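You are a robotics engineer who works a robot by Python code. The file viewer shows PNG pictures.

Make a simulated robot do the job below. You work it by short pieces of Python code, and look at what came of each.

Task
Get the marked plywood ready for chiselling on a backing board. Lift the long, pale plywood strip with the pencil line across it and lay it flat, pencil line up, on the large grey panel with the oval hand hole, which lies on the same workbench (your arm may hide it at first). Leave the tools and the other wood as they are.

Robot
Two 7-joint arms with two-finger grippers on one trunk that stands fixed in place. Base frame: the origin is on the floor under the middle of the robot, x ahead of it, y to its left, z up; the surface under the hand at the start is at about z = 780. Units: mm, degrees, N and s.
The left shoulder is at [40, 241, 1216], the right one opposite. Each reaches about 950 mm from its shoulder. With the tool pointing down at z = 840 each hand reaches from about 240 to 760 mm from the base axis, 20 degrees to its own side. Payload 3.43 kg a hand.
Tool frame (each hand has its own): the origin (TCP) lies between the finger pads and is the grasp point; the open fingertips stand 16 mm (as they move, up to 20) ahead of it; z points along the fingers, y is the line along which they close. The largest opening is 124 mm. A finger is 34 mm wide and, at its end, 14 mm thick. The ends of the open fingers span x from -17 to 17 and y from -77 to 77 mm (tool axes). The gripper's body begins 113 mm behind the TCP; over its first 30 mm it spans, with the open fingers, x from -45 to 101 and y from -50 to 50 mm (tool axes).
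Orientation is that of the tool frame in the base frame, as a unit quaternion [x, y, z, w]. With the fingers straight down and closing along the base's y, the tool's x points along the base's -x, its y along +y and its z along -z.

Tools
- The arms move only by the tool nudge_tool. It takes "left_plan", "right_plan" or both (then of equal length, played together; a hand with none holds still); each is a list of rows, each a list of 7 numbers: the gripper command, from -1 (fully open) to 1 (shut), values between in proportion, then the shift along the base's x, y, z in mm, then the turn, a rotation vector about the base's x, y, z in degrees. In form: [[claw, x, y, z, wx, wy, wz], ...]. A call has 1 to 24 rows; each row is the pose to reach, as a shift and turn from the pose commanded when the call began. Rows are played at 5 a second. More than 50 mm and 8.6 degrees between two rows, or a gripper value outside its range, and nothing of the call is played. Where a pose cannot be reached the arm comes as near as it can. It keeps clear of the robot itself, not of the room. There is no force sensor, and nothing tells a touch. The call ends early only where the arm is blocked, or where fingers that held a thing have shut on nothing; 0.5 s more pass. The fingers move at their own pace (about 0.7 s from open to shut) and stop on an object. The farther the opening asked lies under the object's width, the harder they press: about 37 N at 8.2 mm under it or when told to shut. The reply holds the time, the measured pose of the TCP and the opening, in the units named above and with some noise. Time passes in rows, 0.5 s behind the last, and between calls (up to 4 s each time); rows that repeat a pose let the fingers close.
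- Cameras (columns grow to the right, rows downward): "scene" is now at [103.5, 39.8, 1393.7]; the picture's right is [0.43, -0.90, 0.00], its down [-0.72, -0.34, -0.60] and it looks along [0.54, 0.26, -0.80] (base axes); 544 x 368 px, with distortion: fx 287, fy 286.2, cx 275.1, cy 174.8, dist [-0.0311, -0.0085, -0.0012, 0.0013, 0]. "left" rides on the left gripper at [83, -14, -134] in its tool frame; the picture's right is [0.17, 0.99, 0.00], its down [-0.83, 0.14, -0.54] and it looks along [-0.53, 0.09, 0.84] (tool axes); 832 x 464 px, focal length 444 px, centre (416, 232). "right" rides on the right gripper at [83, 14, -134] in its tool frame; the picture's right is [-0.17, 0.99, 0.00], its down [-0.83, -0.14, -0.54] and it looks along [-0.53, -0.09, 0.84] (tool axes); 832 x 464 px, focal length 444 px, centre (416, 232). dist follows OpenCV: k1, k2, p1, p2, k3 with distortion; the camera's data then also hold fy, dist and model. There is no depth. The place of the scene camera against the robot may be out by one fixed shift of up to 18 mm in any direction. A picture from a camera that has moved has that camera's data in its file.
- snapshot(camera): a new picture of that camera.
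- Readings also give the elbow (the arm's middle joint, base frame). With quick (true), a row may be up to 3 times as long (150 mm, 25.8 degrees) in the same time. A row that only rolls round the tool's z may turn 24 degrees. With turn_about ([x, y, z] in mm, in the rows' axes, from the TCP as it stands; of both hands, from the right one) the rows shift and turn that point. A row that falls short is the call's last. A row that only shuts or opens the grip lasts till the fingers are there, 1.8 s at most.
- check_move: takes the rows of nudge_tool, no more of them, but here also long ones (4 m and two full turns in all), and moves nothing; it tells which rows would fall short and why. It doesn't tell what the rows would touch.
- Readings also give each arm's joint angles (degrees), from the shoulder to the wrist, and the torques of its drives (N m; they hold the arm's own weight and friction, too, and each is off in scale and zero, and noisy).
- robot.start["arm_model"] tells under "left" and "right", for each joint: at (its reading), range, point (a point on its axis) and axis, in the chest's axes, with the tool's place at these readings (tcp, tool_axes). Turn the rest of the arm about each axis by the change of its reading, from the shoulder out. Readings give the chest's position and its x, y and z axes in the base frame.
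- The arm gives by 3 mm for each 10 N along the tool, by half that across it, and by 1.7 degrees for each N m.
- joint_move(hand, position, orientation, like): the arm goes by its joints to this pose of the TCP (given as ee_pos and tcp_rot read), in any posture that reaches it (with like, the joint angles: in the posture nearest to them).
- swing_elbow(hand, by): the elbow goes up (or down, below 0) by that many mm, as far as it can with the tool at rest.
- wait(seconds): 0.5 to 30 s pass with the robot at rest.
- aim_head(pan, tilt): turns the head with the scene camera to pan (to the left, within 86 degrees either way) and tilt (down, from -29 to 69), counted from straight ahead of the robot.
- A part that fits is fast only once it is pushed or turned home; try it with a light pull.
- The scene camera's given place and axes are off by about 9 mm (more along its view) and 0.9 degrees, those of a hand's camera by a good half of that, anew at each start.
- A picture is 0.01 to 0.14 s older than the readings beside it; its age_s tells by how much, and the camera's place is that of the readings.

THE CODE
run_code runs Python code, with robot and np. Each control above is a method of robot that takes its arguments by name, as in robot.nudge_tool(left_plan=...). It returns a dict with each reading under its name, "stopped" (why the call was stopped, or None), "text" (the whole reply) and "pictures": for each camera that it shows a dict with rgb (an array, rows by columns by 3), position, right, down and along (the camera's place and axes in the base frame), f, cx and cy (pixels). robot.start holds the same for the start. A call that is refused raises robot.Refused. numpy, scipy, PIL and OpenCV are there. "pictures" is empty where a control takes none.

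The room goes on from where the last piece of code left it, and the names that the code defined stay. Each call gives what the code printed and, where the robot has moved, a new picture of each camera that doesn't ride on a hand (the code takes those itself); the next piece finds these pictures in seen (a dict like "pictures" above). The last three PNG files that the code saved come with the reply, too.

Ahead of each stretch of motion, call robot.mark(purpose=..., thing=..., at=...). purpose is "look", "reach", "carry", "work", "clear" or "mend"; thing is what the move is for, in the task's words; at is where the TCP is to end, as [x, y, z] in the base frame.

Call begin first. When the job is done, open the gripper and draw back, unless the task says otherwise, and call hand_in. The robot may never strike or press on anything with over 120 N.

Request:
begin()

```text
The code runs in /workdir/runs/start0.
time_s: 0.0
left_ee_pos: [463.9, 374.6, 1013.4]
left_tcp_rot: [-0.096, 0.995, 0.0, 0.001]
left_opening: 124.1
left_joint angles: [77.0, 68.3, -67.1, 111.6, 134.6, -127.2, 98.4]
left_joint torques: [14.18, 3.4, 9.14, 1.69, 0.13, 0.19, 0.35]
left_elbow: [197.5, 570.8, 1188.7]
right_ee_pos: [577.1, -165.0, 1068.0]
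right_tcp_rot: [-0.094, 0.996, 0.0, 0.0]
right_opening: 123.9
right_joint angles: [96.9, 33.1, -84.8, 86.9, 138.0, -123.1, 86.5]
right_joint torques: [22.9, -1.51, 8.66, -0.25, 0.08, -0.36, 0.0]
right_elbow: [359.2, -415.1, 1257.6]
chest position: [-0.8, -0.1, 1215.6]
chest axes: [[1.0, 0.0, 0.0], [0.0, 1.0, 0.0], [0.0, 0.0, 1.0]]
head pan, tilt: [25.5, 53.1]
at 0 s; pictures: scene
```

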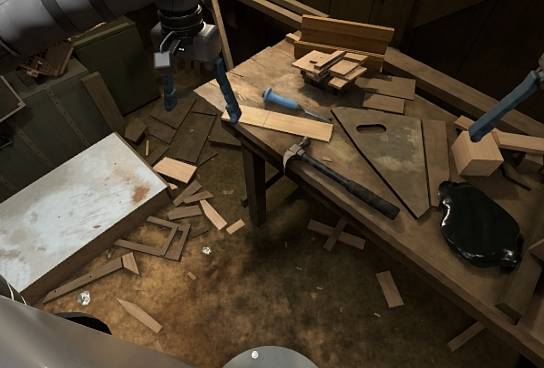

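```python
from PIL import Image
import cv2
print(robot.start.keys())
S={}
for c in ['scene','left','right']:
    r=robot.snapshot(camera=c)
    p=r['pictures'][c]; S[c]=p
    print(c,{k:v for k,v in p.items() if k!='rgb'})
im=Image.fromarray(S['scene']['rgb']).crop((170,0,544,280)).resize((374*4,280*4),Image.BICUBIC); im.save('s.png')
Image.fromarray(S['left']['rgb']).save('l.png');Image.fromarray(S['right']['rgb']).save('r.png')
print(robot.start['arm_model'])
```

```text
dict_keys(['stopped', 'text', 'time_s', 'left_ee_pos', 'left_tcp_rot', 'left_opening', 'left_joint angles', 'left_joint torques', 'left_elbow', 'right_ee_pos', 'right_tcp_rot', 'right_opening', 'right_joint angles', 'right_joint torques', 'right_elbow', 'chest position', 'chest axes', 'head pan, tilt', 'pictures', 'arm_model'])
scene {'position': array([ 103.5,   39.8, 1393.7]), 'right': array([ 0.4298, -0.9029,  0.    ]), 'down': array([-0.7218, -0.3436, -0.6008]), 'along': array([ 0.5425,  0.2583, -0.7994]), 'f': 287.0, 'cx': 275.1, 'cy': 174.8, 'fy': 286.2, 'dist': array([-0.0311, -0.0085, -0.0012,  0.0013,  0.    ]), 'model': 'radial', 'age_s': 0.042}
left {'position': array([ 385.3,  344.4, 1146.4]), 'right': array([-0.3488,  0.9371, -0.0023]), 'down': array([0.7888, 0.2949, 0.5393]), 'along': array([ 0.5061,  0.1864, -0.842 ]), 'f': 443.5, 'cx': 416.0, 'cy': 232.0, 'age_s': 0.03}
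right {'position': array([ 491.8, -168.9, 1202. ]), 'right': array([-2.110e-02,  9.998e-01, -9.000e-04]), 'down': array([0.842 , 0.0183, 0.5391]), 'along': array([ 0.539 ,  0.0106, -0.8422]), 'f': 443.5, 'cx': 416.0, 'cy': 232.0, 'age_s': 0.019}
{'left': {'at': [76.95, 68.3, -67.11, 111.62, 134.65, -127.15, 98.37], 'range': [[-66.0, 170.0], [-23.0, 147.0], [-147.0, 147.0], [2.0, 144.0], [-164.0, 164.0], [-164.0, 164.0], [-172.0, 172.0]], 'point': [[40.0, 168.3, 0.0], [40.0, 241.2, 0.0], [79.6, 343.3, -9.2], [200.7, 570.9, -24.8], [298.9, 523.8, -3.4], [462.7, 374.7, 42.6], [462.8, 374.7, -12.4]], 'axis': [[0.0, -1.0, 0.0], [0.2258, 0.0, 0.9742], [-0.3603, -0.9291, 0.0835], [0.144, -0.1438, -0.9791], [-0.7241, 0.659, -0.2033], [-0.8653, -0.0376, 0.4998], [-0.0004, 0.0004, 1.0]], 'slides': [False, False, False, False, False, False, False], 'tcp': [462.8, 374.6, -202.4], 'tool_axes': [[-0.9821, -0.1886, -0.0003], [-0.1886, 0.9821, -0.0005], [0.0004, -0.0004, -1.0]]}, 'right': {'at': [96.85, 33.09, -84.77, 86.92, 138.04, -123.15, 86.48], 'range': [[-66.0, 170.0], [-23.0, 147.0], [-147.0, 147.0], [2.0, 144.0], [-164.0, 164.0], [-164.0, 164.0], [-172.0, 172.0]], 'point': [[40.0, -168.4, 0.0], [40.0, -241.3, 0.0], [131.4, -301.2, 11.0], [361.2, -415.1, 41.5], [447.3, -348.0, 61.4], [576.8, -166.1, 97.7], [576.9, -166.1, 42.7]], 'axis': [[0.0, -1.0, 0.0], [0.1194, 0.0, -0.9929], [0.8318, -0.5459, 0.1], [-0.1682, -0.0763, 0.9828], [0.5728, 0.8039, 0.1605], [0.8593, 0.1097, -0.4996], [0.0006, 0.0003, -1.0]], 'slides': [False, False, False, False, False, False, False], 'tcp': [577.0, -166.0, -147.3], 'tool_axes': [[-0.9823, -0.1871, -0.0006], [-0.1871, 0.9823, 0.0002], [0.0006, 0.0003, -1.0]]}}
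at 0 s; pictures: s.png, l.png, r.png
```

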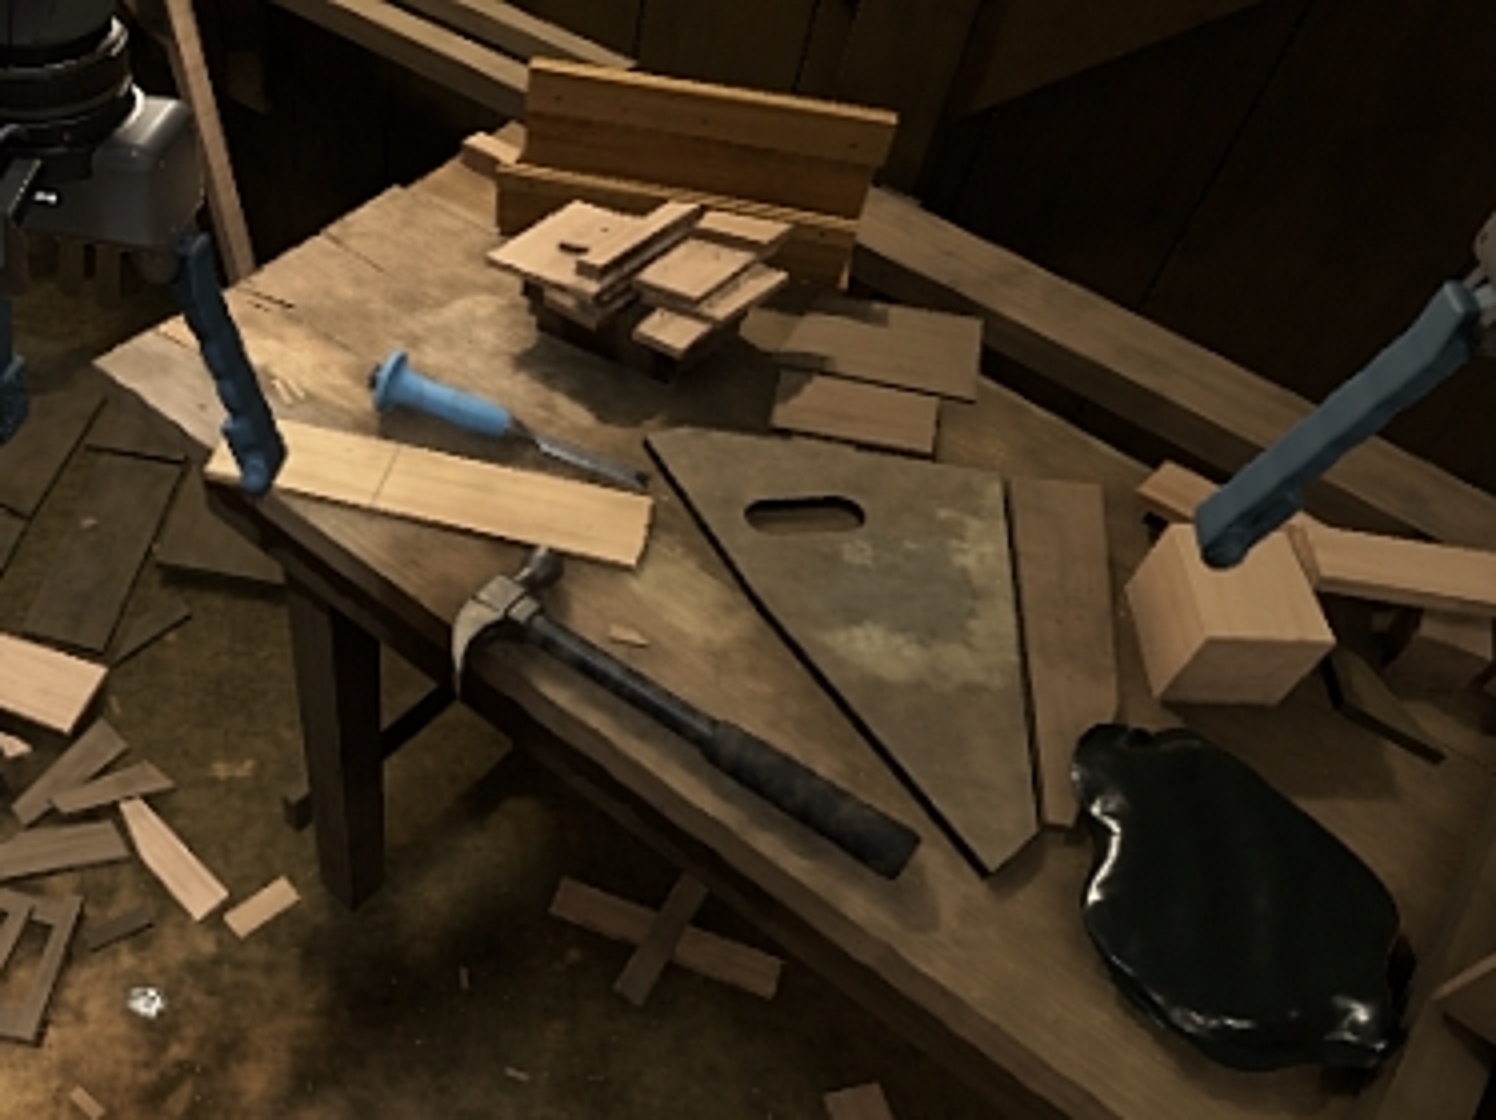

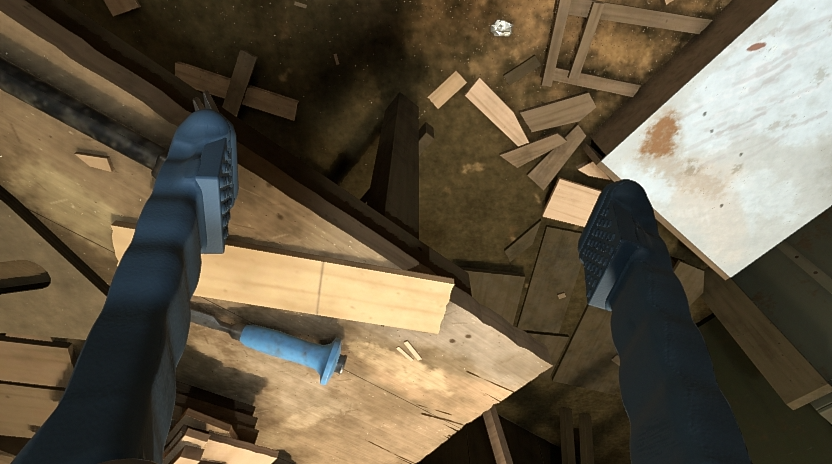

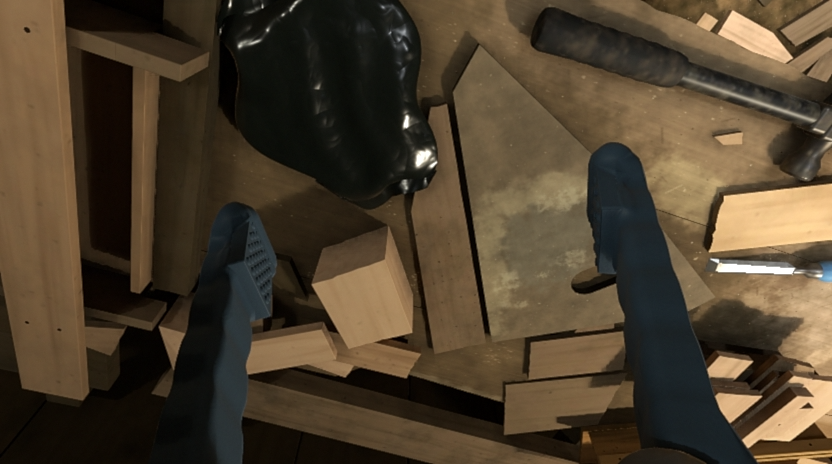

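```python
def ray(p,u,v):
    if 'dist' in p:
        K=np.array([[p['f'],0,p['cx']],[0,p['fy'],p['cy']],[0,0,1]])
        x,y=cv2.undistortPoints(np.array([[[u,v]]],float),K,np.array(p['dist']))[0,0]
    else: x,y=(u-p['cx'])/p['f'],(v-p['cy'])/p['f']
    d=p['along']+x*p['right']+y*p['down']
    return np.array(p['position'],float),d/np.linalg.norm(d)
def onz(p,u,v,z):
    o,d=ray(p,u,v); return o+d*(z-o[2])/d[2]
def tri(*obs):
    A=np.zeros((3,3));b=np.zeros(3);R=[]
    for p,u,v in obs:
        o,d=ray(p,u,v);M=np.eye(3)-np.outer(d,d);A+=M;b+=M@o;R.append((o,M))
    x=np.linalg.solve(A,b)
    return x.round(1),[round(float(np.linalg.norm(M@(x-o))),1) for o,M in R]
def proj(p,X):
    d=np.array(X,float)-p['position'];x,y,z=d@p['right'],d@p['down'],d@p['along']
    if 'dist' in p:
        K=np.array([[p['f'],0,p['cx']],[0,p['fy'],p['cy']],[0,0,1]])
        return cv2.projectPoints(np.array([[x,y,z]]),np.zeros(3),np.zeros(3),K,np.array(p['dist']))[0][0,0]
    return np.array([p['cx']+p['f']*x/z,p['cy']+p['f']*y/z])
sc=lambda u,v:(S['scene'],170+(u+.5)/4-.5,(v+.5)/4-.5)
L,R_=S['left'],S['right']
print('NL',tri(sc(205,468),(L,454,281)))
print('NR',tri(sc(637,565),(L,112,226),(R_,722,195)), tri((L,112,226),(R_,722,195)))
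print('FR',tri(sc(655,497),(R_,709,251)))
print('line n',tri(sc(373,502),(L,323,262)))
print('line f',tri(sc(399,445),(L,318,314)))
print('panel tip',tri(sc(991,872),(R_,479,44)))
print('panel 2',tri(sc(1037,828),(R_,453,93)))
print('panel 3',tri(sc(1000,472),(R_,492,341)))
print('panel 4',tri(sc(645,437),(R_,714,298)))
def crop(p,box,k,name,gain=1):
    a=np.clip(p['rgb'].astype(float)*gain,0,255).astype(np.uint8)
    Image.fromarray(a).crop(box).resize(((box[2]-box[0])*k,(box[3]-box[1])*k),Image.BICUBIC).save(name)
crop(L,(80,180,500,420),3,'l.png');crop(R_,(430,0,832,380),3,'r.png',1.3)
```

```text
NL (array([633.2, 475.5, 803. ]), [0.7, 0.7])
NR (array([697. , 150.3, 789.4]), [4.5, 1.8, 6.1]) (array([697.6, 151.6, 791.7]), [3.8, 3.8])
FR (array([765. , 159.7, 795.6]), [4.7, 4.7])
line n (array([665.1, 348.6, 791.6]), [0.8, 0.8])
line f (array([735.5, 360.7, 789.6]), [0.3, 0.3])
panel tip (array([ 555.6, -120.6,  782.8]), [10.2, 10.2])
panel 2 (array([ 597.6, -140.9,  785.9]), [10.4, 10.4])
panel 3 (array([889.8, -70.5, 812.5]), [6.9, 6.9])
panel 4 (array([829.9, 189.4, 796.1]), [6.5, 6.5])
at 0 s; pictures: l.png, r.png
```

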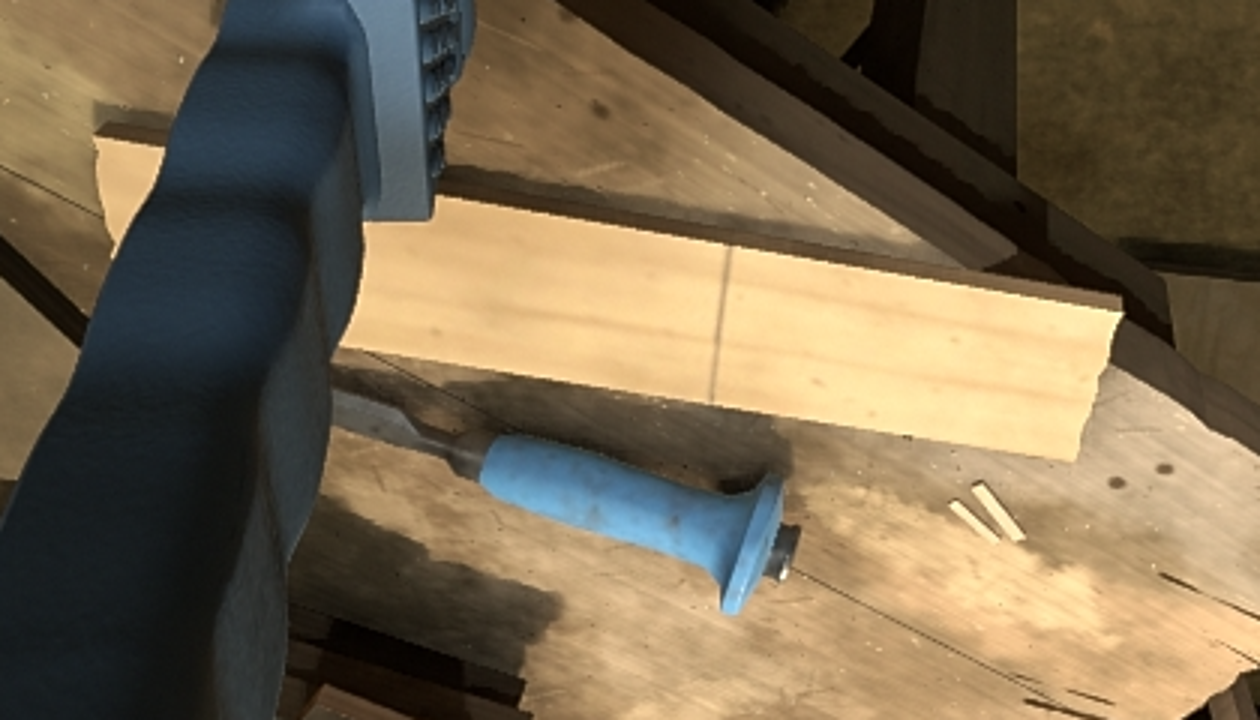

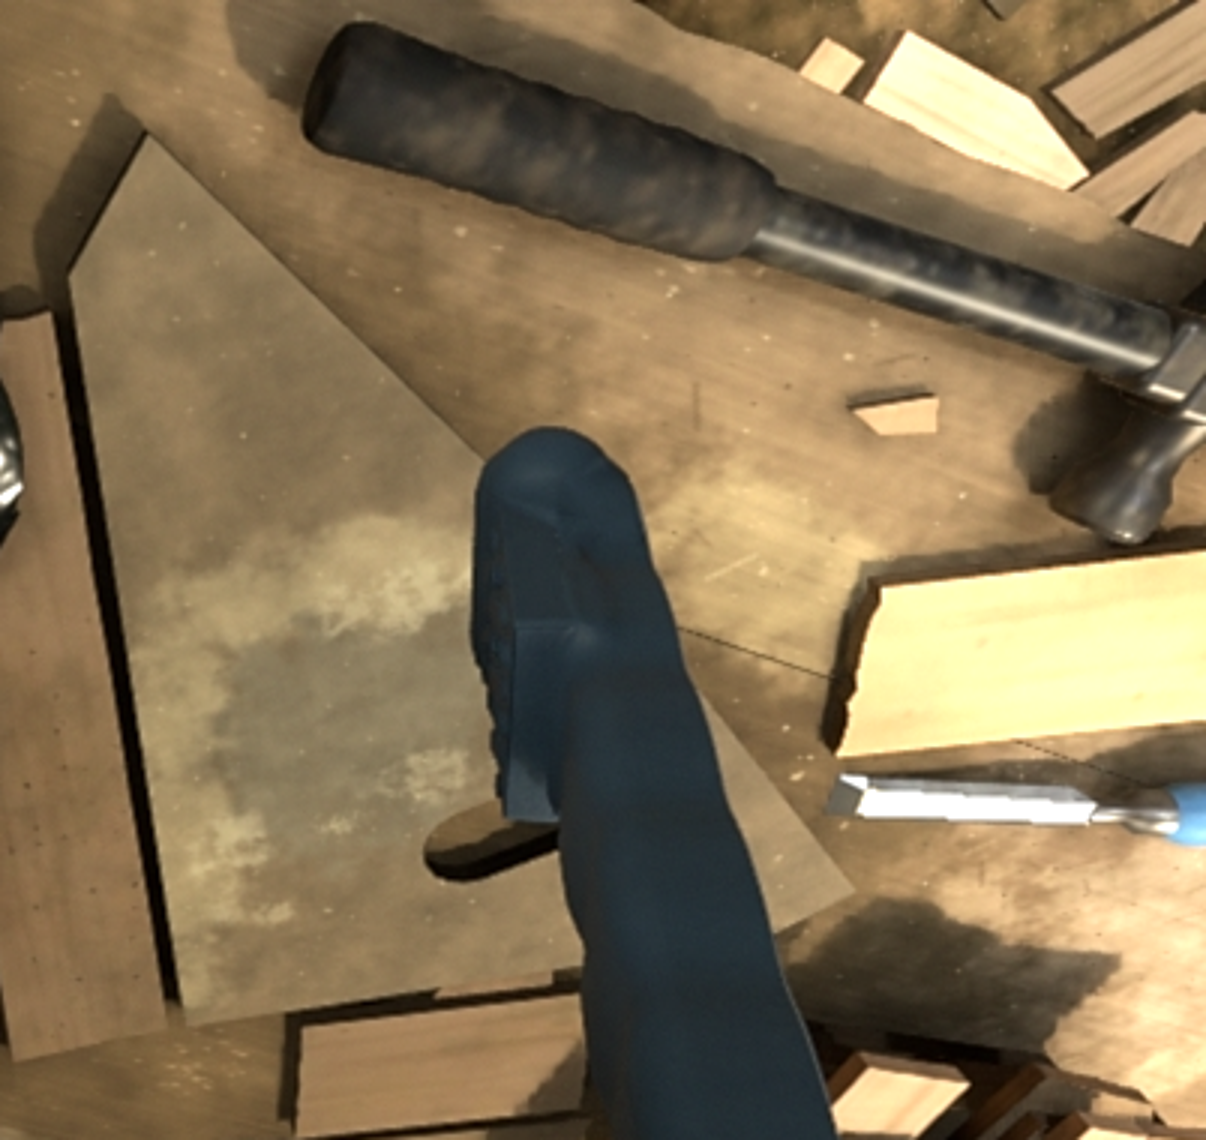

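```python
def projN(p,X):
    d=X-np.array(p['position']);x,y,z=d@p['right'],d@p['down'],d@p['along']
    x=x/z;y=y/z
    if 'dist' in p:
        k1,k2,p1,p2,k3=p['dist'];r2=x*x+y*y;f=1+k1*r2+k2*r2*r2
        x,y=x*f+2*p1*x*y+p2*(r2+2*x*x),y*f+p1*(r2+2*y*y)+2*p2*x*y
        return p['cx']+p['f']*x,p['cy']+p['fy']*y
    return p['cx']+p['f']*x,p['cy']+p['f']*y
def ortho(p,z,name,xr=(450,1000),yr=(-250,600),k=1.6,gain=1.2,polys=()):
    xs=np.arange(xr[1],xr[0],-1/k);ys=np.arange(yr[1],yr[0],-1/k)
    Y,X=np.meshgrid(ys,xs);P=np.stack([X,Y,np.full_like(X,z)],-1)
    u,v=projN(p,P)
    a=np.clip(p['rgb'].astype(float)*gain,0,255).astype(np.uint8)
    o=cv2.remap(a,u.astype(np.float32),v.astype(np.float32),cv2.INTER_CUBIC)
    g=o.copy()
    for x in range(int(np.ceil(xr[0]/50)*50),xr[1],50):
        r=int((xr[1]-x)*k);cv2.line(g,(0,r),(o.shape[1],r),(0,255,255),1);cv2.putText(o,str(x),(2,r-2),0,.45,(0,255,0),1);cv2.putText(g,str(x),(2,r-2),0,.45,(0,255,0),1)
    for y in range(int(np.ceil(yr[0]/50)*50),yr[1],50):
        c=int((yr[1]-y)*k);cv2.line(g,(c,0),(c,o.shape[0]),(0,255,255),1);cv2.putText(o,str(y),(c+2,12),0,.45,(0,255,0),1);cv2.putText(g,str(y),(c+2,12),0,.45,(0,255,0),1)
    o=cv2.addWeighted(o,.8,g,.2,0)
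    for pl in polys:
        pts=np.array([[(yr[1]-q[1])*k,(xr[1]-q[0])*k] for q in pl]).round().astype(np.int32)
        cv2.polylines(o,[pts],True,(255,0,0),1)
    Image.fromarray(o).save(name)
ortho(S['scene'],790,'s.png');ortho(L,790,'l.png',gain=1);ortho(R_,790,'r.png')
```

```text
at 0 s; pictures: s.png, l.png, r.png
```

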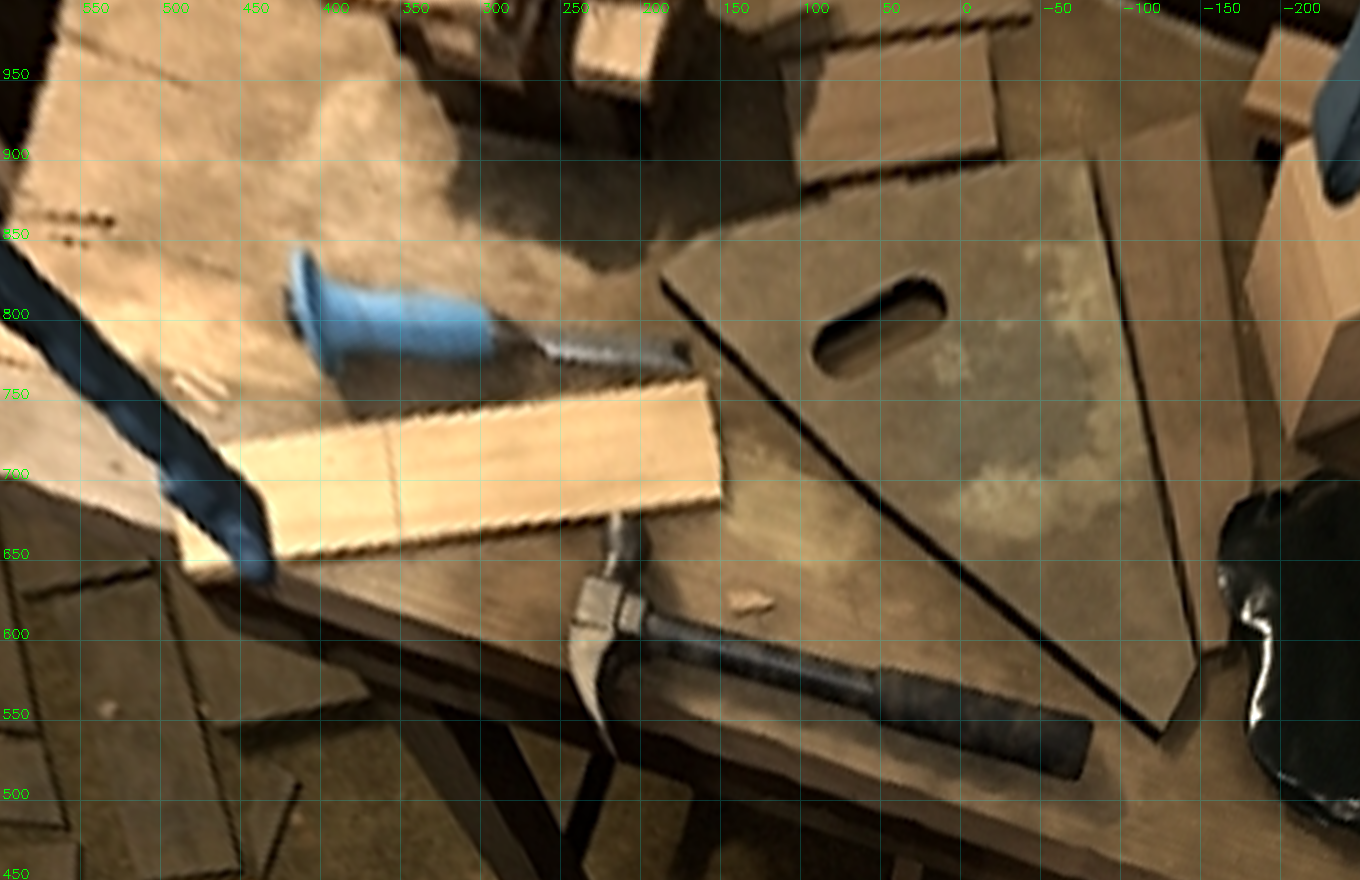

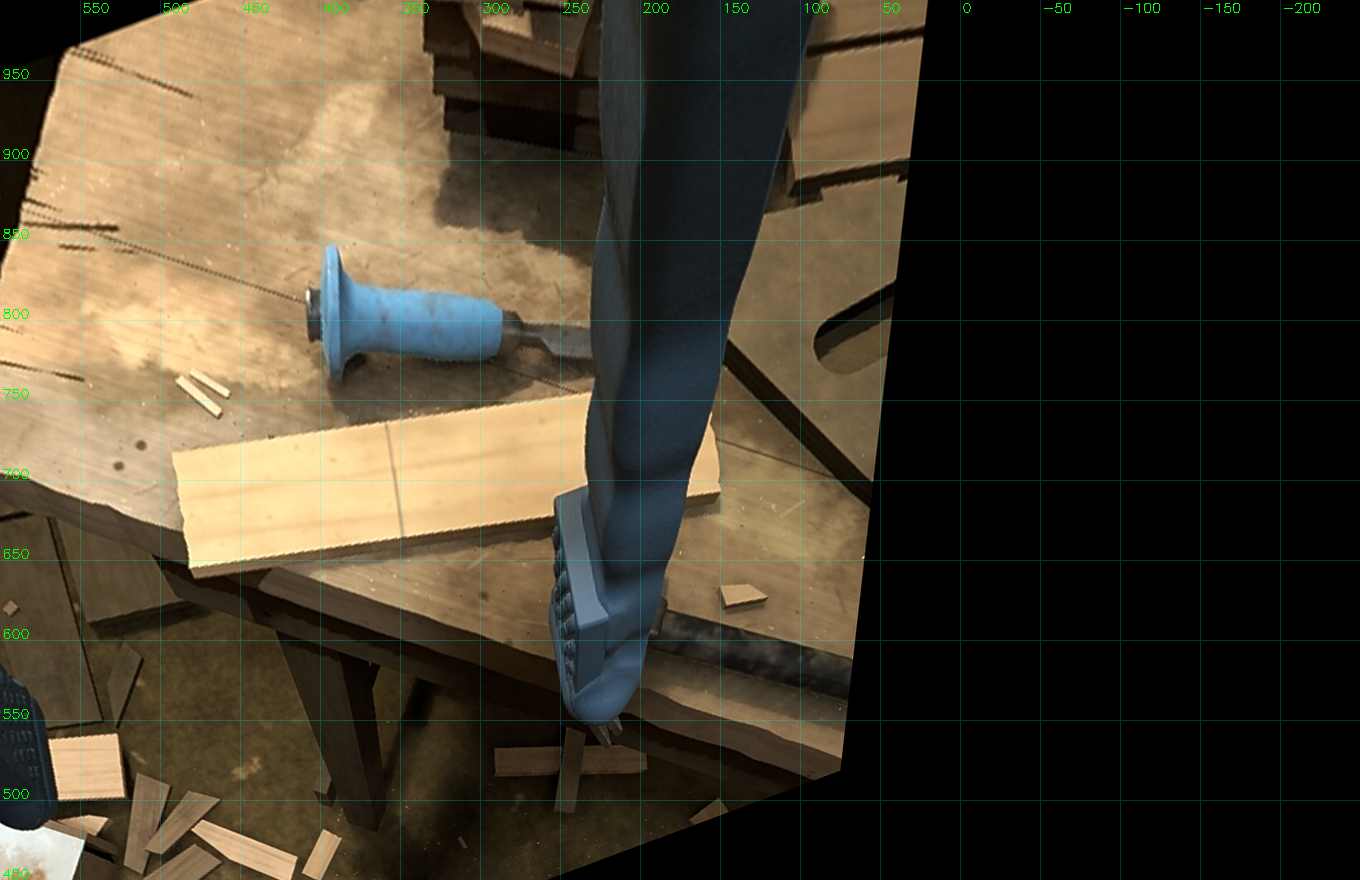

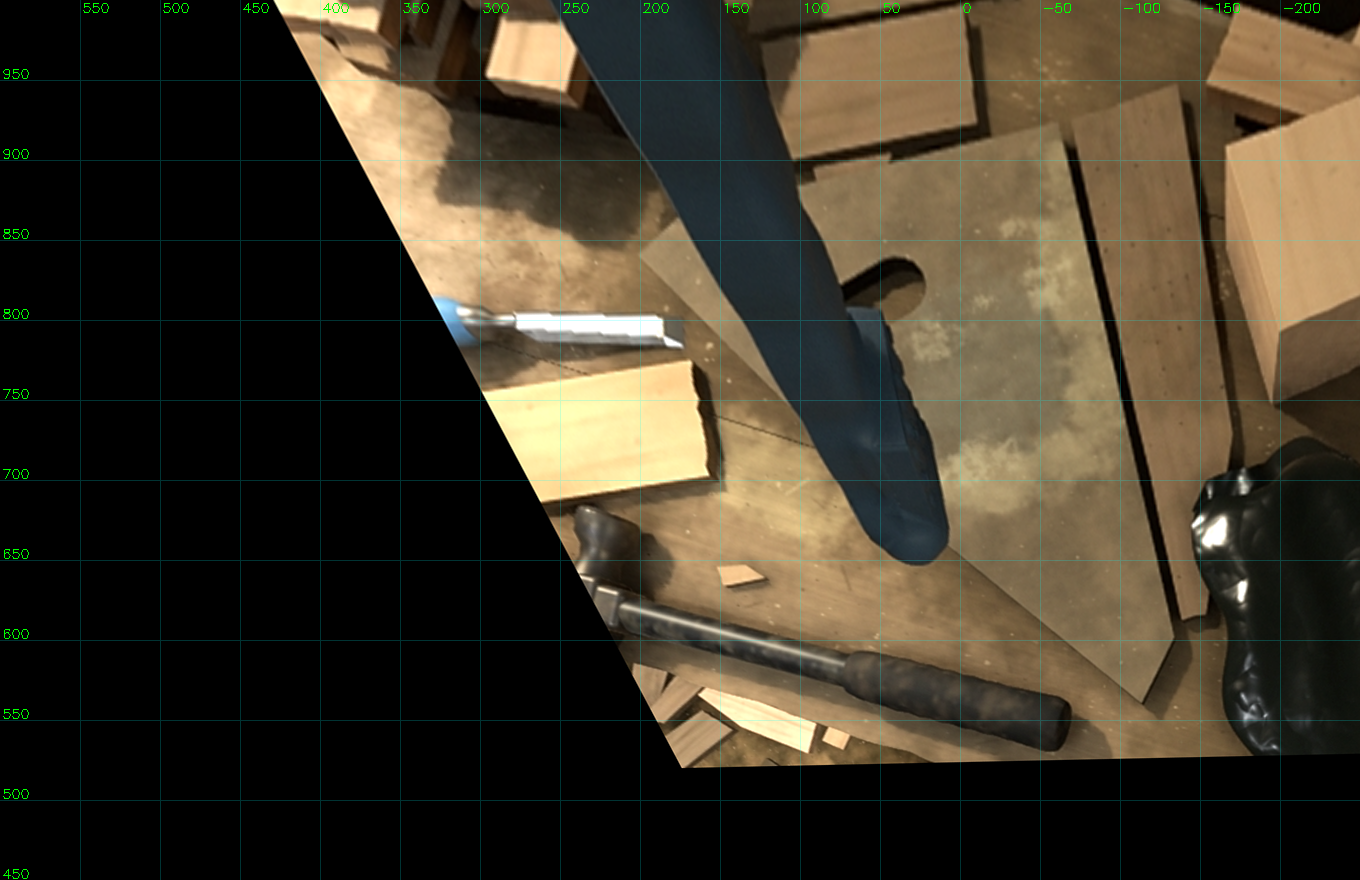

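```python
from scipy.spatial.transform import Rotation as Rot
p0=np.array(robot.start['left_ee_pos']);R0=Rot.from_quat(robot.start['left_tcp_rot'])
def toolR(a,theta,phi=0,flip=False):
    # a: heading of strip's left (later far) end; wrist leans by theta to the other end, by phi to the strip's near side
    a=np.radians(a);u=np.array([np.cos(a),np.sin(a),0]);n=np.array([-np.sin(a),np.cos(a),0])
    M=np.column_stack([-u,n,[0,0,-1]]) if not flip else np.column_stack([u,-n,[0,0,-1]])
    return Rot.from_rotvec(-u*np.radians(phi))*Rot.from_rotvec(-n*np.radians(theta))*Rot.from_matrix(M)
def row(g,p,R,pb,Rb): return [float(g)]+[float(v) for v in np.array(p)-pb]+[float(v) for v in (R*Rb.inv()).as_rotvec(degrees=True)]
def wd(p,R): return np.linalg.norm(np.array(p)-245*R.as_matrix()[:,2]-np.array([39.2,241.1,1215.6]))
for flip in (False,True):
  for th in (0,10,18,25):
    Rg=toolR(97.9,th,0,flip);pg=[707,305,800]
    r=robot.check_move(left_plan=[row(-.4,[690,305,880],Rg,p0,R0),row(-.4,pg,Rg,p0,R0)])
    print(flip,th,round(wd(pg,Rg),1),Rg.as_matrix()[:,2].round(2),r['text'])
```

```text
False 0 692.2 [ 0. -0. -1.] every row is in reach
False 10 696.2 [-0.02  0.17 -0.98] every row is in reach
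False 18 702.4 [-0.04  0.31 -0.95] every row is in reach
False 25 710.0 [-0.06  0.42 -0.91] left hand would fall short: row 2 (row 2: the arm is stretched; short by 11.0 mm and 0.0 degrees; no clear posture reaches the last pose from here; it does with the tool turned by [2.0, -13.0, -6.0] degrees about the base axes)
True 0 692.2 [ 0.  0. -1.] every row is in reach
True 10 696.2 [-0.02  0.17 -0.98] every row is in reach
True 18 702.4 [-0.04  0.31 -0.95] every row is in reach
True 25 710.0 [-0.06  0.42 -0.91] left hand would fall short: row 2 (row 2: the arm is stretched; short by 8.0 mm and 0.0 degrees; no clear posture reaches the last pose from here; it does with the tool turned by [2.0, -13.0, -6.0] degrees about the base axes)
at 0 s; pictures: scene
```

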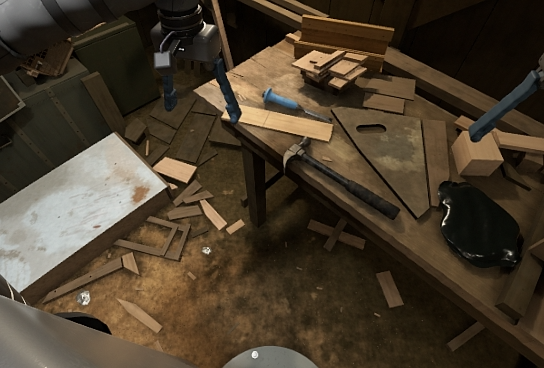

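```python
panel=np.array([(833,192),(548,-120),(593,-143),(910,-73),(872,145)],np.float32)
def rect(c,a,Ln=335,W=72):
    a=np.radians(a);u=np.array([np.cos(a),np.sin(a)]);n=np.array([-u[1],u[0]]);c=np.array(c[:2])
    return np.array([c+u*Ln/2+n*W/2,c+u*Ln/2-n*W/2,c-u*Ln/2-n*W/2,c-u*Ln/2+n*W/2],np.float32)
uv=lambda a:np.array([np.cos(np.radians(a)),np.sin(np.radians(a)),0])
cands=[]
for a in range(0,56,2):
  for cx in range(680,770,5):
    for cy in range(-80,50,5):
        ar=cv2.intersectConvexConvex(panel,rect((cx,cy),a))[0]/(335*72)
        if ar>.85:cands.append((ar,a,cx,cy))
cands.sort(reverse=True);print(cands[:3])
for th in (5,10,14,18):
  for d in (0,15,30):
   for phi in (0,1.5):
    g=wd(np.array([706,322,800])-d*uv(97.9),toolR(97.9,th,phi))
    Rs={a:toolR(a,th,phi) for a in range(0,56,2)}
    for ar,a,cx,cy in cands:
        w=wd(np.array([cx,cy,812])-d*uv(a),Rs[a])
        if w<697: print(th,d,phi,'grasp',round(g),'place',round(ar,3),a,cx,cy,round(w));break
    else: print(th,d,phi,round(g),'none')
```

```text
[(1.0000003239013266, 44, 730, 10), (1.0000001619506633, 46, 735, 15), (1.0000001619506633, 46, 730, 15)]
5 0 0 694 none
5 0 1.5 grasp 688 place 0.88 44 680 -20 696
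5 15 0 grasp 695 place 0.88 44 680 -20 697
5 15 1.5 grasp 689 place 0.929 46 685 -20 696
5 30 0 grasp 696 place 0.921 42 690 -15 697
5 30 1.5 grasp 690 place 0.963 44 695 -15 697
10 0 0 grasp 696 place 0.892 40 685 -20 697
10 0 1.5 grasp 690 place 0.936 44 690 -15 696
10 15 0 grasp 697 place 0.936 44 690 -15 697
10 15 1.5 grasp 691 place 0.963 44 695 -15 695
10 30 0 grasp 699 place 0.963 44 695 -15 696
10 30 1.5 grasp 693 place 0.985 44 705 -10 697
14 0 0 grasp 698 place 0.936 44 690 -15 697
14 0 1.5 grasp 692 place 0.963 44 695 -15 696
14 15 0 grasp 700 place 0.963 44 695 -15 696
14 15 1.5 grasp 694 place 0.984 46 700 -10 695
14 30 0 grasp 702 place 0.984 46 700 -10 697
14 30 1.5 grasp 696 place 0.994 46 710 0 695
18 0 0 grasp 701 place 0.958 42 695 -20 697
18 0 1.5 grasp 696 place 0.984 46 700 -10 696
18 15 0 grasp 703 place 0.979 44 700 -15 697
18 15 1.5 grasp 698 place 0.994 46 710 0 696
18 30 0 grasp 706 place 0.99 44 710 -5 696
18 30 1.5 grasp 700 place 0.999 46 720 10 696
at 0 s; pictures: none, as the robot has not moved
```

```python
from scipy.spatial.transform import Slerp
G=lambda o:1-2*o/124
cmd={'p':p0.copy(),'R':R0,'g':-1.0}
def ease(n):
    w=np.minimum(np.minimum(np.arange(1,n+1),np.arange(n,0,-1))/3,1);return np.cumsum(w)/w.sum()
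def plan(p,R,g,n):
    sl=Slerp([0,1],Rot.concatenate([cmd['R'],R]))
    return [row(cmd['g']+(g-cmd['g'])*min(t,1),cmd['p']+(np.array(p)-cmd['p'])*t,sl(min(t,1)),cmd['p'],cmd['R']) for t in ease(n)]
def go(p,R,g,n,**kw):
    r=robot.nudge_tool(left_plan=plan(p,R,g,n),**kw);cmd.update(p=np.array(p,float),R=R,g=g);print(r['text']);return r
Rg=toolR(97.9,14,1.5);pre=np.array([708,298,880.])
lp=plan(pre,Rg,G(88),14)
rp=[[-1,-110*t,-60*t,15*t,0,0,0] for t in ease(14)]
c=robot.check_move(left_plan=lp,right_plan=rp);print(c['text'],Rg.as_matrix().round(3))
if 'every row' in c['text']:
    robot.mark(purpose='reach',thing='plywood strip with the pencil line',at=pre.tolist())
    r=go(pre,Rg,G(88),14,right_plan=rp)
    a=robot.snapshot(camera='left');L1=a['pictures']['left'];rd1=r
    R1=robot.snapshot(camera='right')['pictures']['right']
    Image.fromarray(L1['rgb']).save('l.png');Image.fromarray(R1['rgb']).save('r.png')
    ortho(L1,789,'o.png',xr=(580,860),yr=(180,540),k=3,gain=1)
```

```text
every row is in reach [[ 0.14  -0.99  -0.008]
 [-0.96  -0.137  0.243]
 [-0.242 -0.026 -0.97 ]]
time_s: 3.5
left_ee_pos: [705.5, 296.5, 880.0]
left_tcp_rot: [0.748, -0.652, -0.083, -0.088]
left_opening: 87.4
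left_joint angles: [79.0, 19.4, -81.9, 41.7, 103.1, -110.7, 156.2]
left_joint torques: [25.4, 1.66, 5.46, 3.1, -0.21, 0.11, 0.41]
left_elbow: [393.7, 331.2, 1150.3]
right_ee_pos: [466.0, -226.2, 1083.3]
right_tcp_rot: [-0.094, 0.996, 0.0, 0.0]
right_opening: 123.9
right_joint angles: [102.7, 50.7, -87.4, 112.6, 144.2, -121.7, 94.1]
right_joint torques: [18.4, -3.3, 8.28, -1.51, 0.18, -0.4, -0.03]
right_elbow: [290.7, -508.1, 1275.5]
left joints allow a turn about the tool's z of: [330.0, -10.0]
right joints allow a turn about the tool's z of: [110.0, -300.0]
chest position: [-0.8, -0.1, 1215.6]
chest axes: [[1.0, 0.0, 0.0], [0.0, 1.0, 0.0], [0.0, 0.0, 1.0]]
head pan, tilt: [25.5, 53.1]
at 4 s; pictures: scene, l.png, r.png, o.png
```

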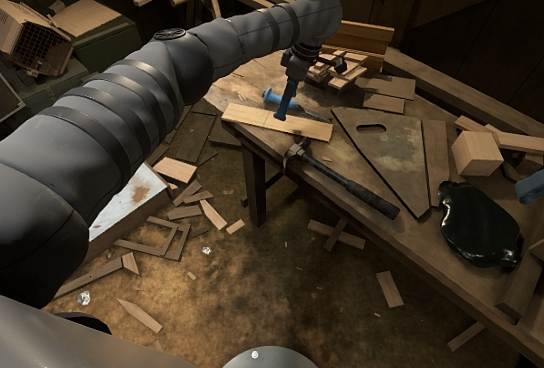

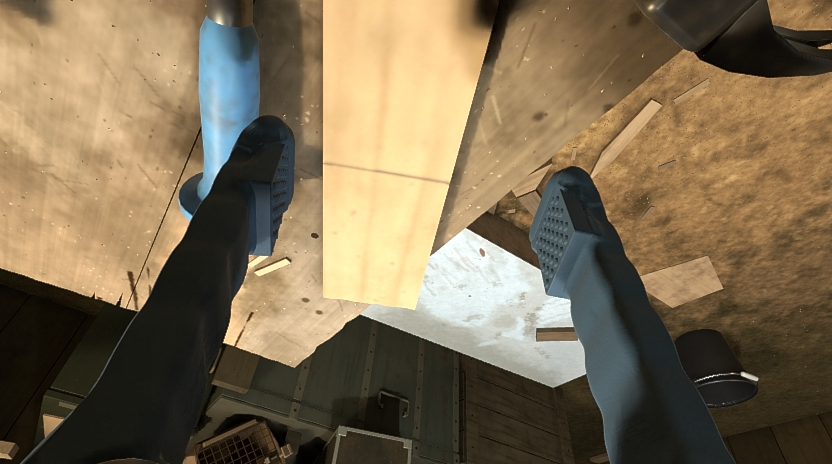

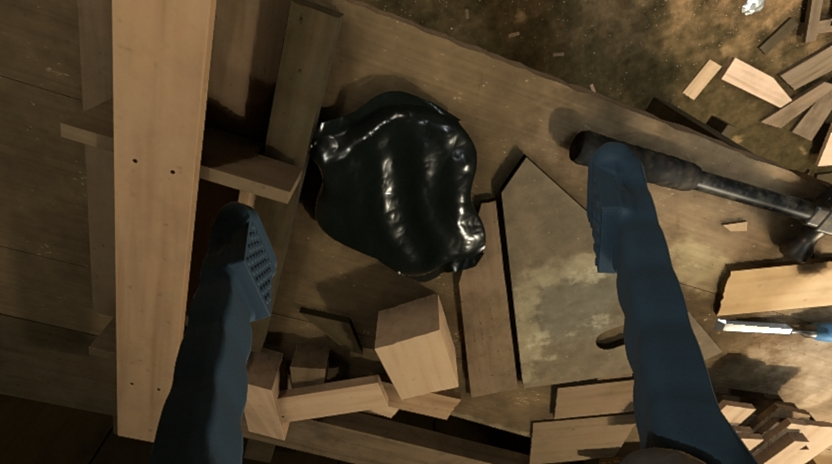

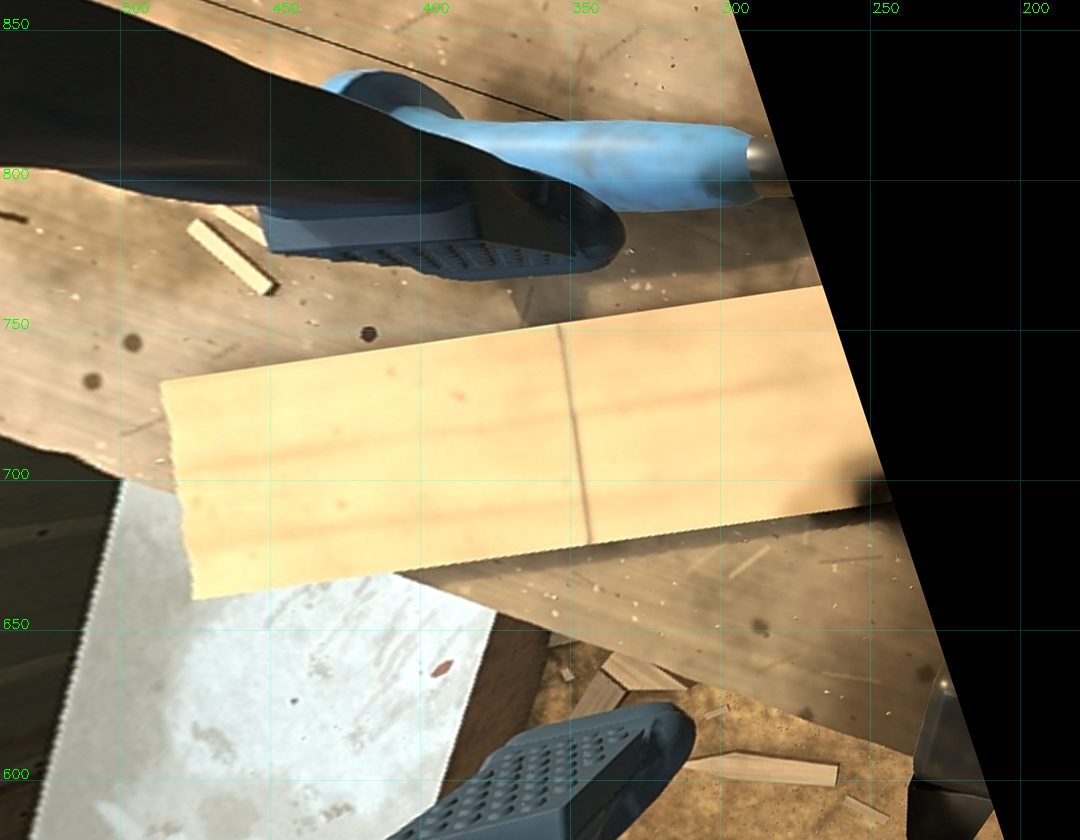

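```python
def tiles(items,name,h=20,k=8,cols=4):
    T=[]
    for lab,p,u,v,g in items:
        u=int(round(u));v=int(round(v))
        a=np.pad(p['rgb'],((h,h),(h,h),(0,0)))[v:v+2*h,u:u+2*h]
        a=(255*np.clip(a/255*g,0,1)).astype(np.uint8)
        a=cv2.resize(a,None,fx=k,fy=k,interpolation=cv2.INTER_CUBIC)
        c=int((h+.5)*k);cv2.drawMarker(a,(c,c),(255,0,0),cv2.MARKER_CROSS,9,1)
        cv2.putText(a,f'{lab} {u},{v}',(3,14),0,.5,(0,255,0),1);T.append(a)
    while len(T)%cols:T.append(np.zeros_like(T[0]))
    Image.fromarray(np.vstack([np.hstack(T[i:i+cols]) for i in range(0,len(T),cols)])).save(name)
tiles([('NL',L,454,284,1),('FL',L,438,333,1),('ln',L,323,262,1),('lf',L,317,314,1),
('NL',L1,415,309,1),('FL',L1,323,297,1),('ln',L1,449,183,1),('lf',L1,324,163,1),
('k1',L,452,340,1),('k2',L,468,336,1),('st',L,397,347,1),('st2',L,412,360,1),
('k1',L1,307,305,1),('k2',L1,321,318,1),('st',L1,289,260,1),('st2',L1,256,274,1)],'a.png')
tiles([('pa',L,224,252,2),('pb',L,219,177,2),('pc',L,604,307,4),('pd',L,579,261,4),
('pa',L1,271,254,3),('pb',L1,272,183,3),('pc',L1,548,295,2),('pd',L1,532,245,2),
('tipL',L,208,111,2),('tipR',L,628,180,3),('tipL',L1,270,116,3),('tipR',L1,574,167,2)],'b.png',h=40,k=4)
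print({k:v for k,v in L1.items() if k!='rgb'}); print(a['text'])
```

```text
{'position': array([733.9, 185.7, 991.7]), 'right': array([-0.9546, -0.2912, -0.0628]), 'down': array([-0.2462,  0.6526,  0.7166]), 'along': array([-0.1676,  0.6995, -0.6947]), 'f': 443.5, 'cx': 416.0, 'cy': 232.0, 'age_s': 0.036}
taken
at 4 s; pictures: a.png, b.png
```

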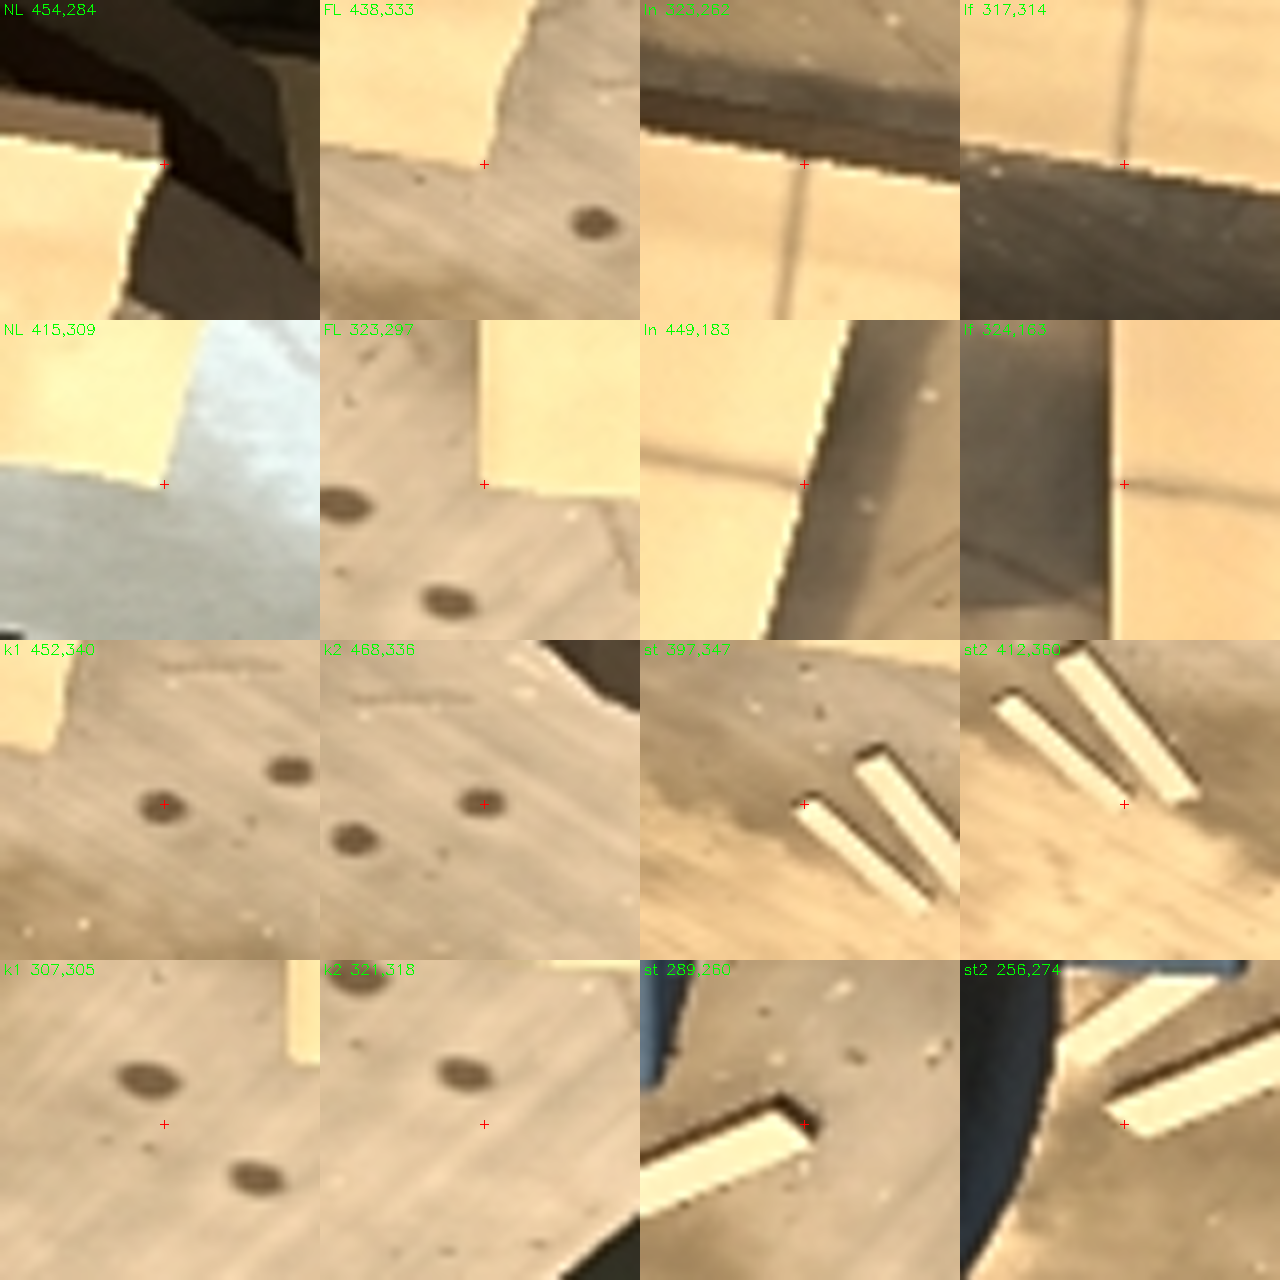

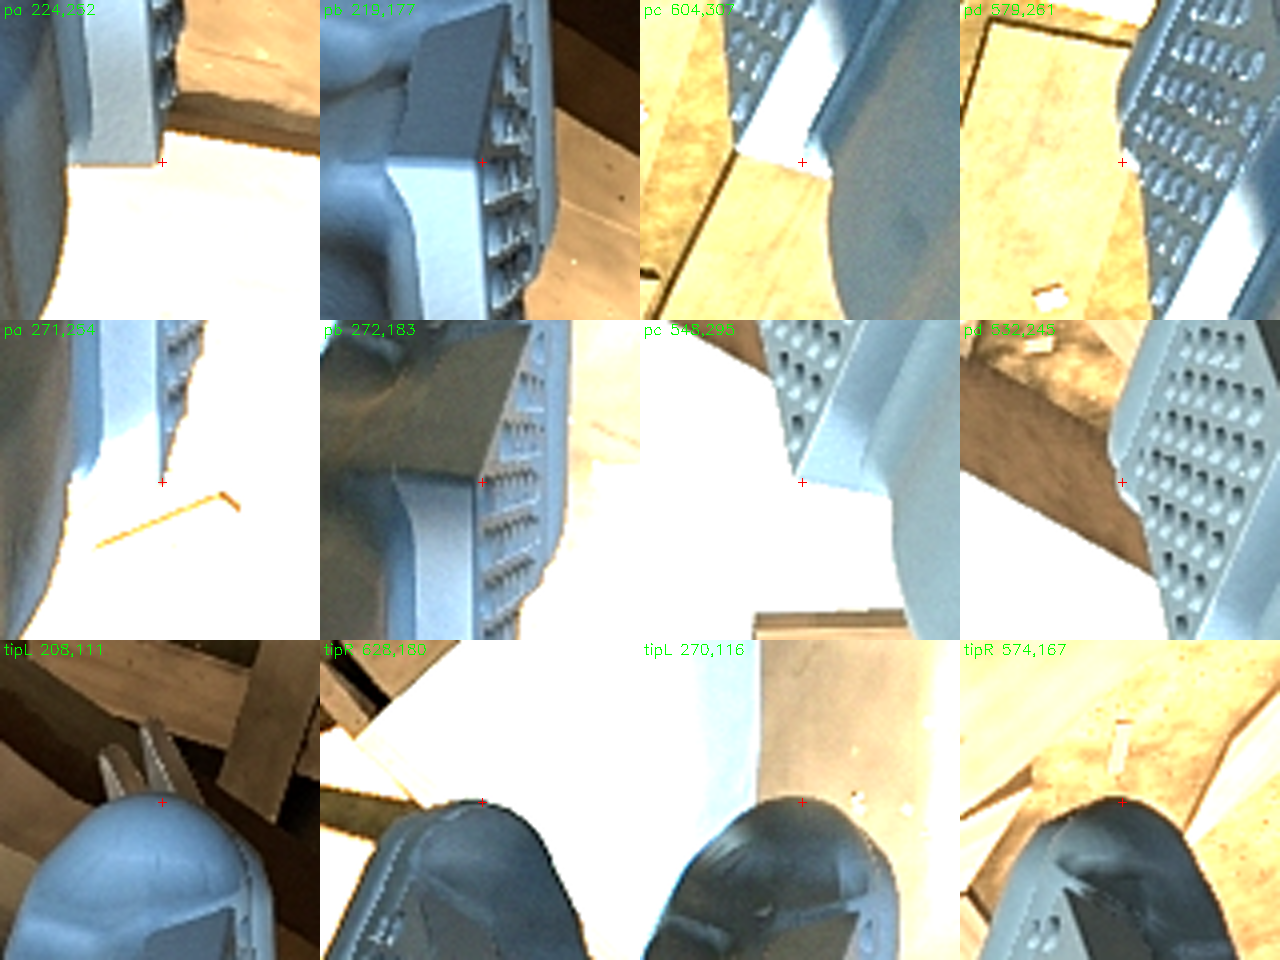

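```python
S0=S['scene']
# average several still scene pictures against the grain
S1=dict(seen['scene']);S1['rgb']=np.mean([robot.snapshot(camera='scene')['pictures']['scene']['rgb'] for _ in range(4)],0).astype(np.uint8)
tiles([('B',R_,479,44,2),('C',R_,453,93,2),('D',R_,492,341,2),('A',R_,714,297,2),('NR',R_,724,196,1),('FR',R_,709,252,1),
('B',R1,526,156,2),('C',R1,501,194,2),('D',R1,524,388,2),('A',R1,722,353,2),('NR',R1,731,271,1),('FR',R1,719,317,1),
('B',S1,417,218,2),('C',S1,429,207,2),('D',S1,420,118,2),('A',S1,331,109,2),('NR',S1,329,141,1),('FR',S1,333,124,1),
('NL',S1,221,117,1),('FL',S1,229,103,1),('ln',S1,263,125,1),('lf',S1,269,111,1),('NR',L,112,226,1),('chip',L,76,154,1),
('rust',L,756,47,1),('rust',L1,482,252,1),('chip',R_,715,137,1),('chip',R1,724,225,1),('pb',L1,570,231,2),('pb',L,621,240,3),
('pa',R_,271,316,3),('pc',R_,598,273,3),('ball',L,501,28,1),('ball',S1,206,251,1),('ball',R1,753,6,1),('chip',S1,323,157,1)],'a.png',h=15,k=8,cols=6)
```

```text
at 4 s; pictures: a.png
```

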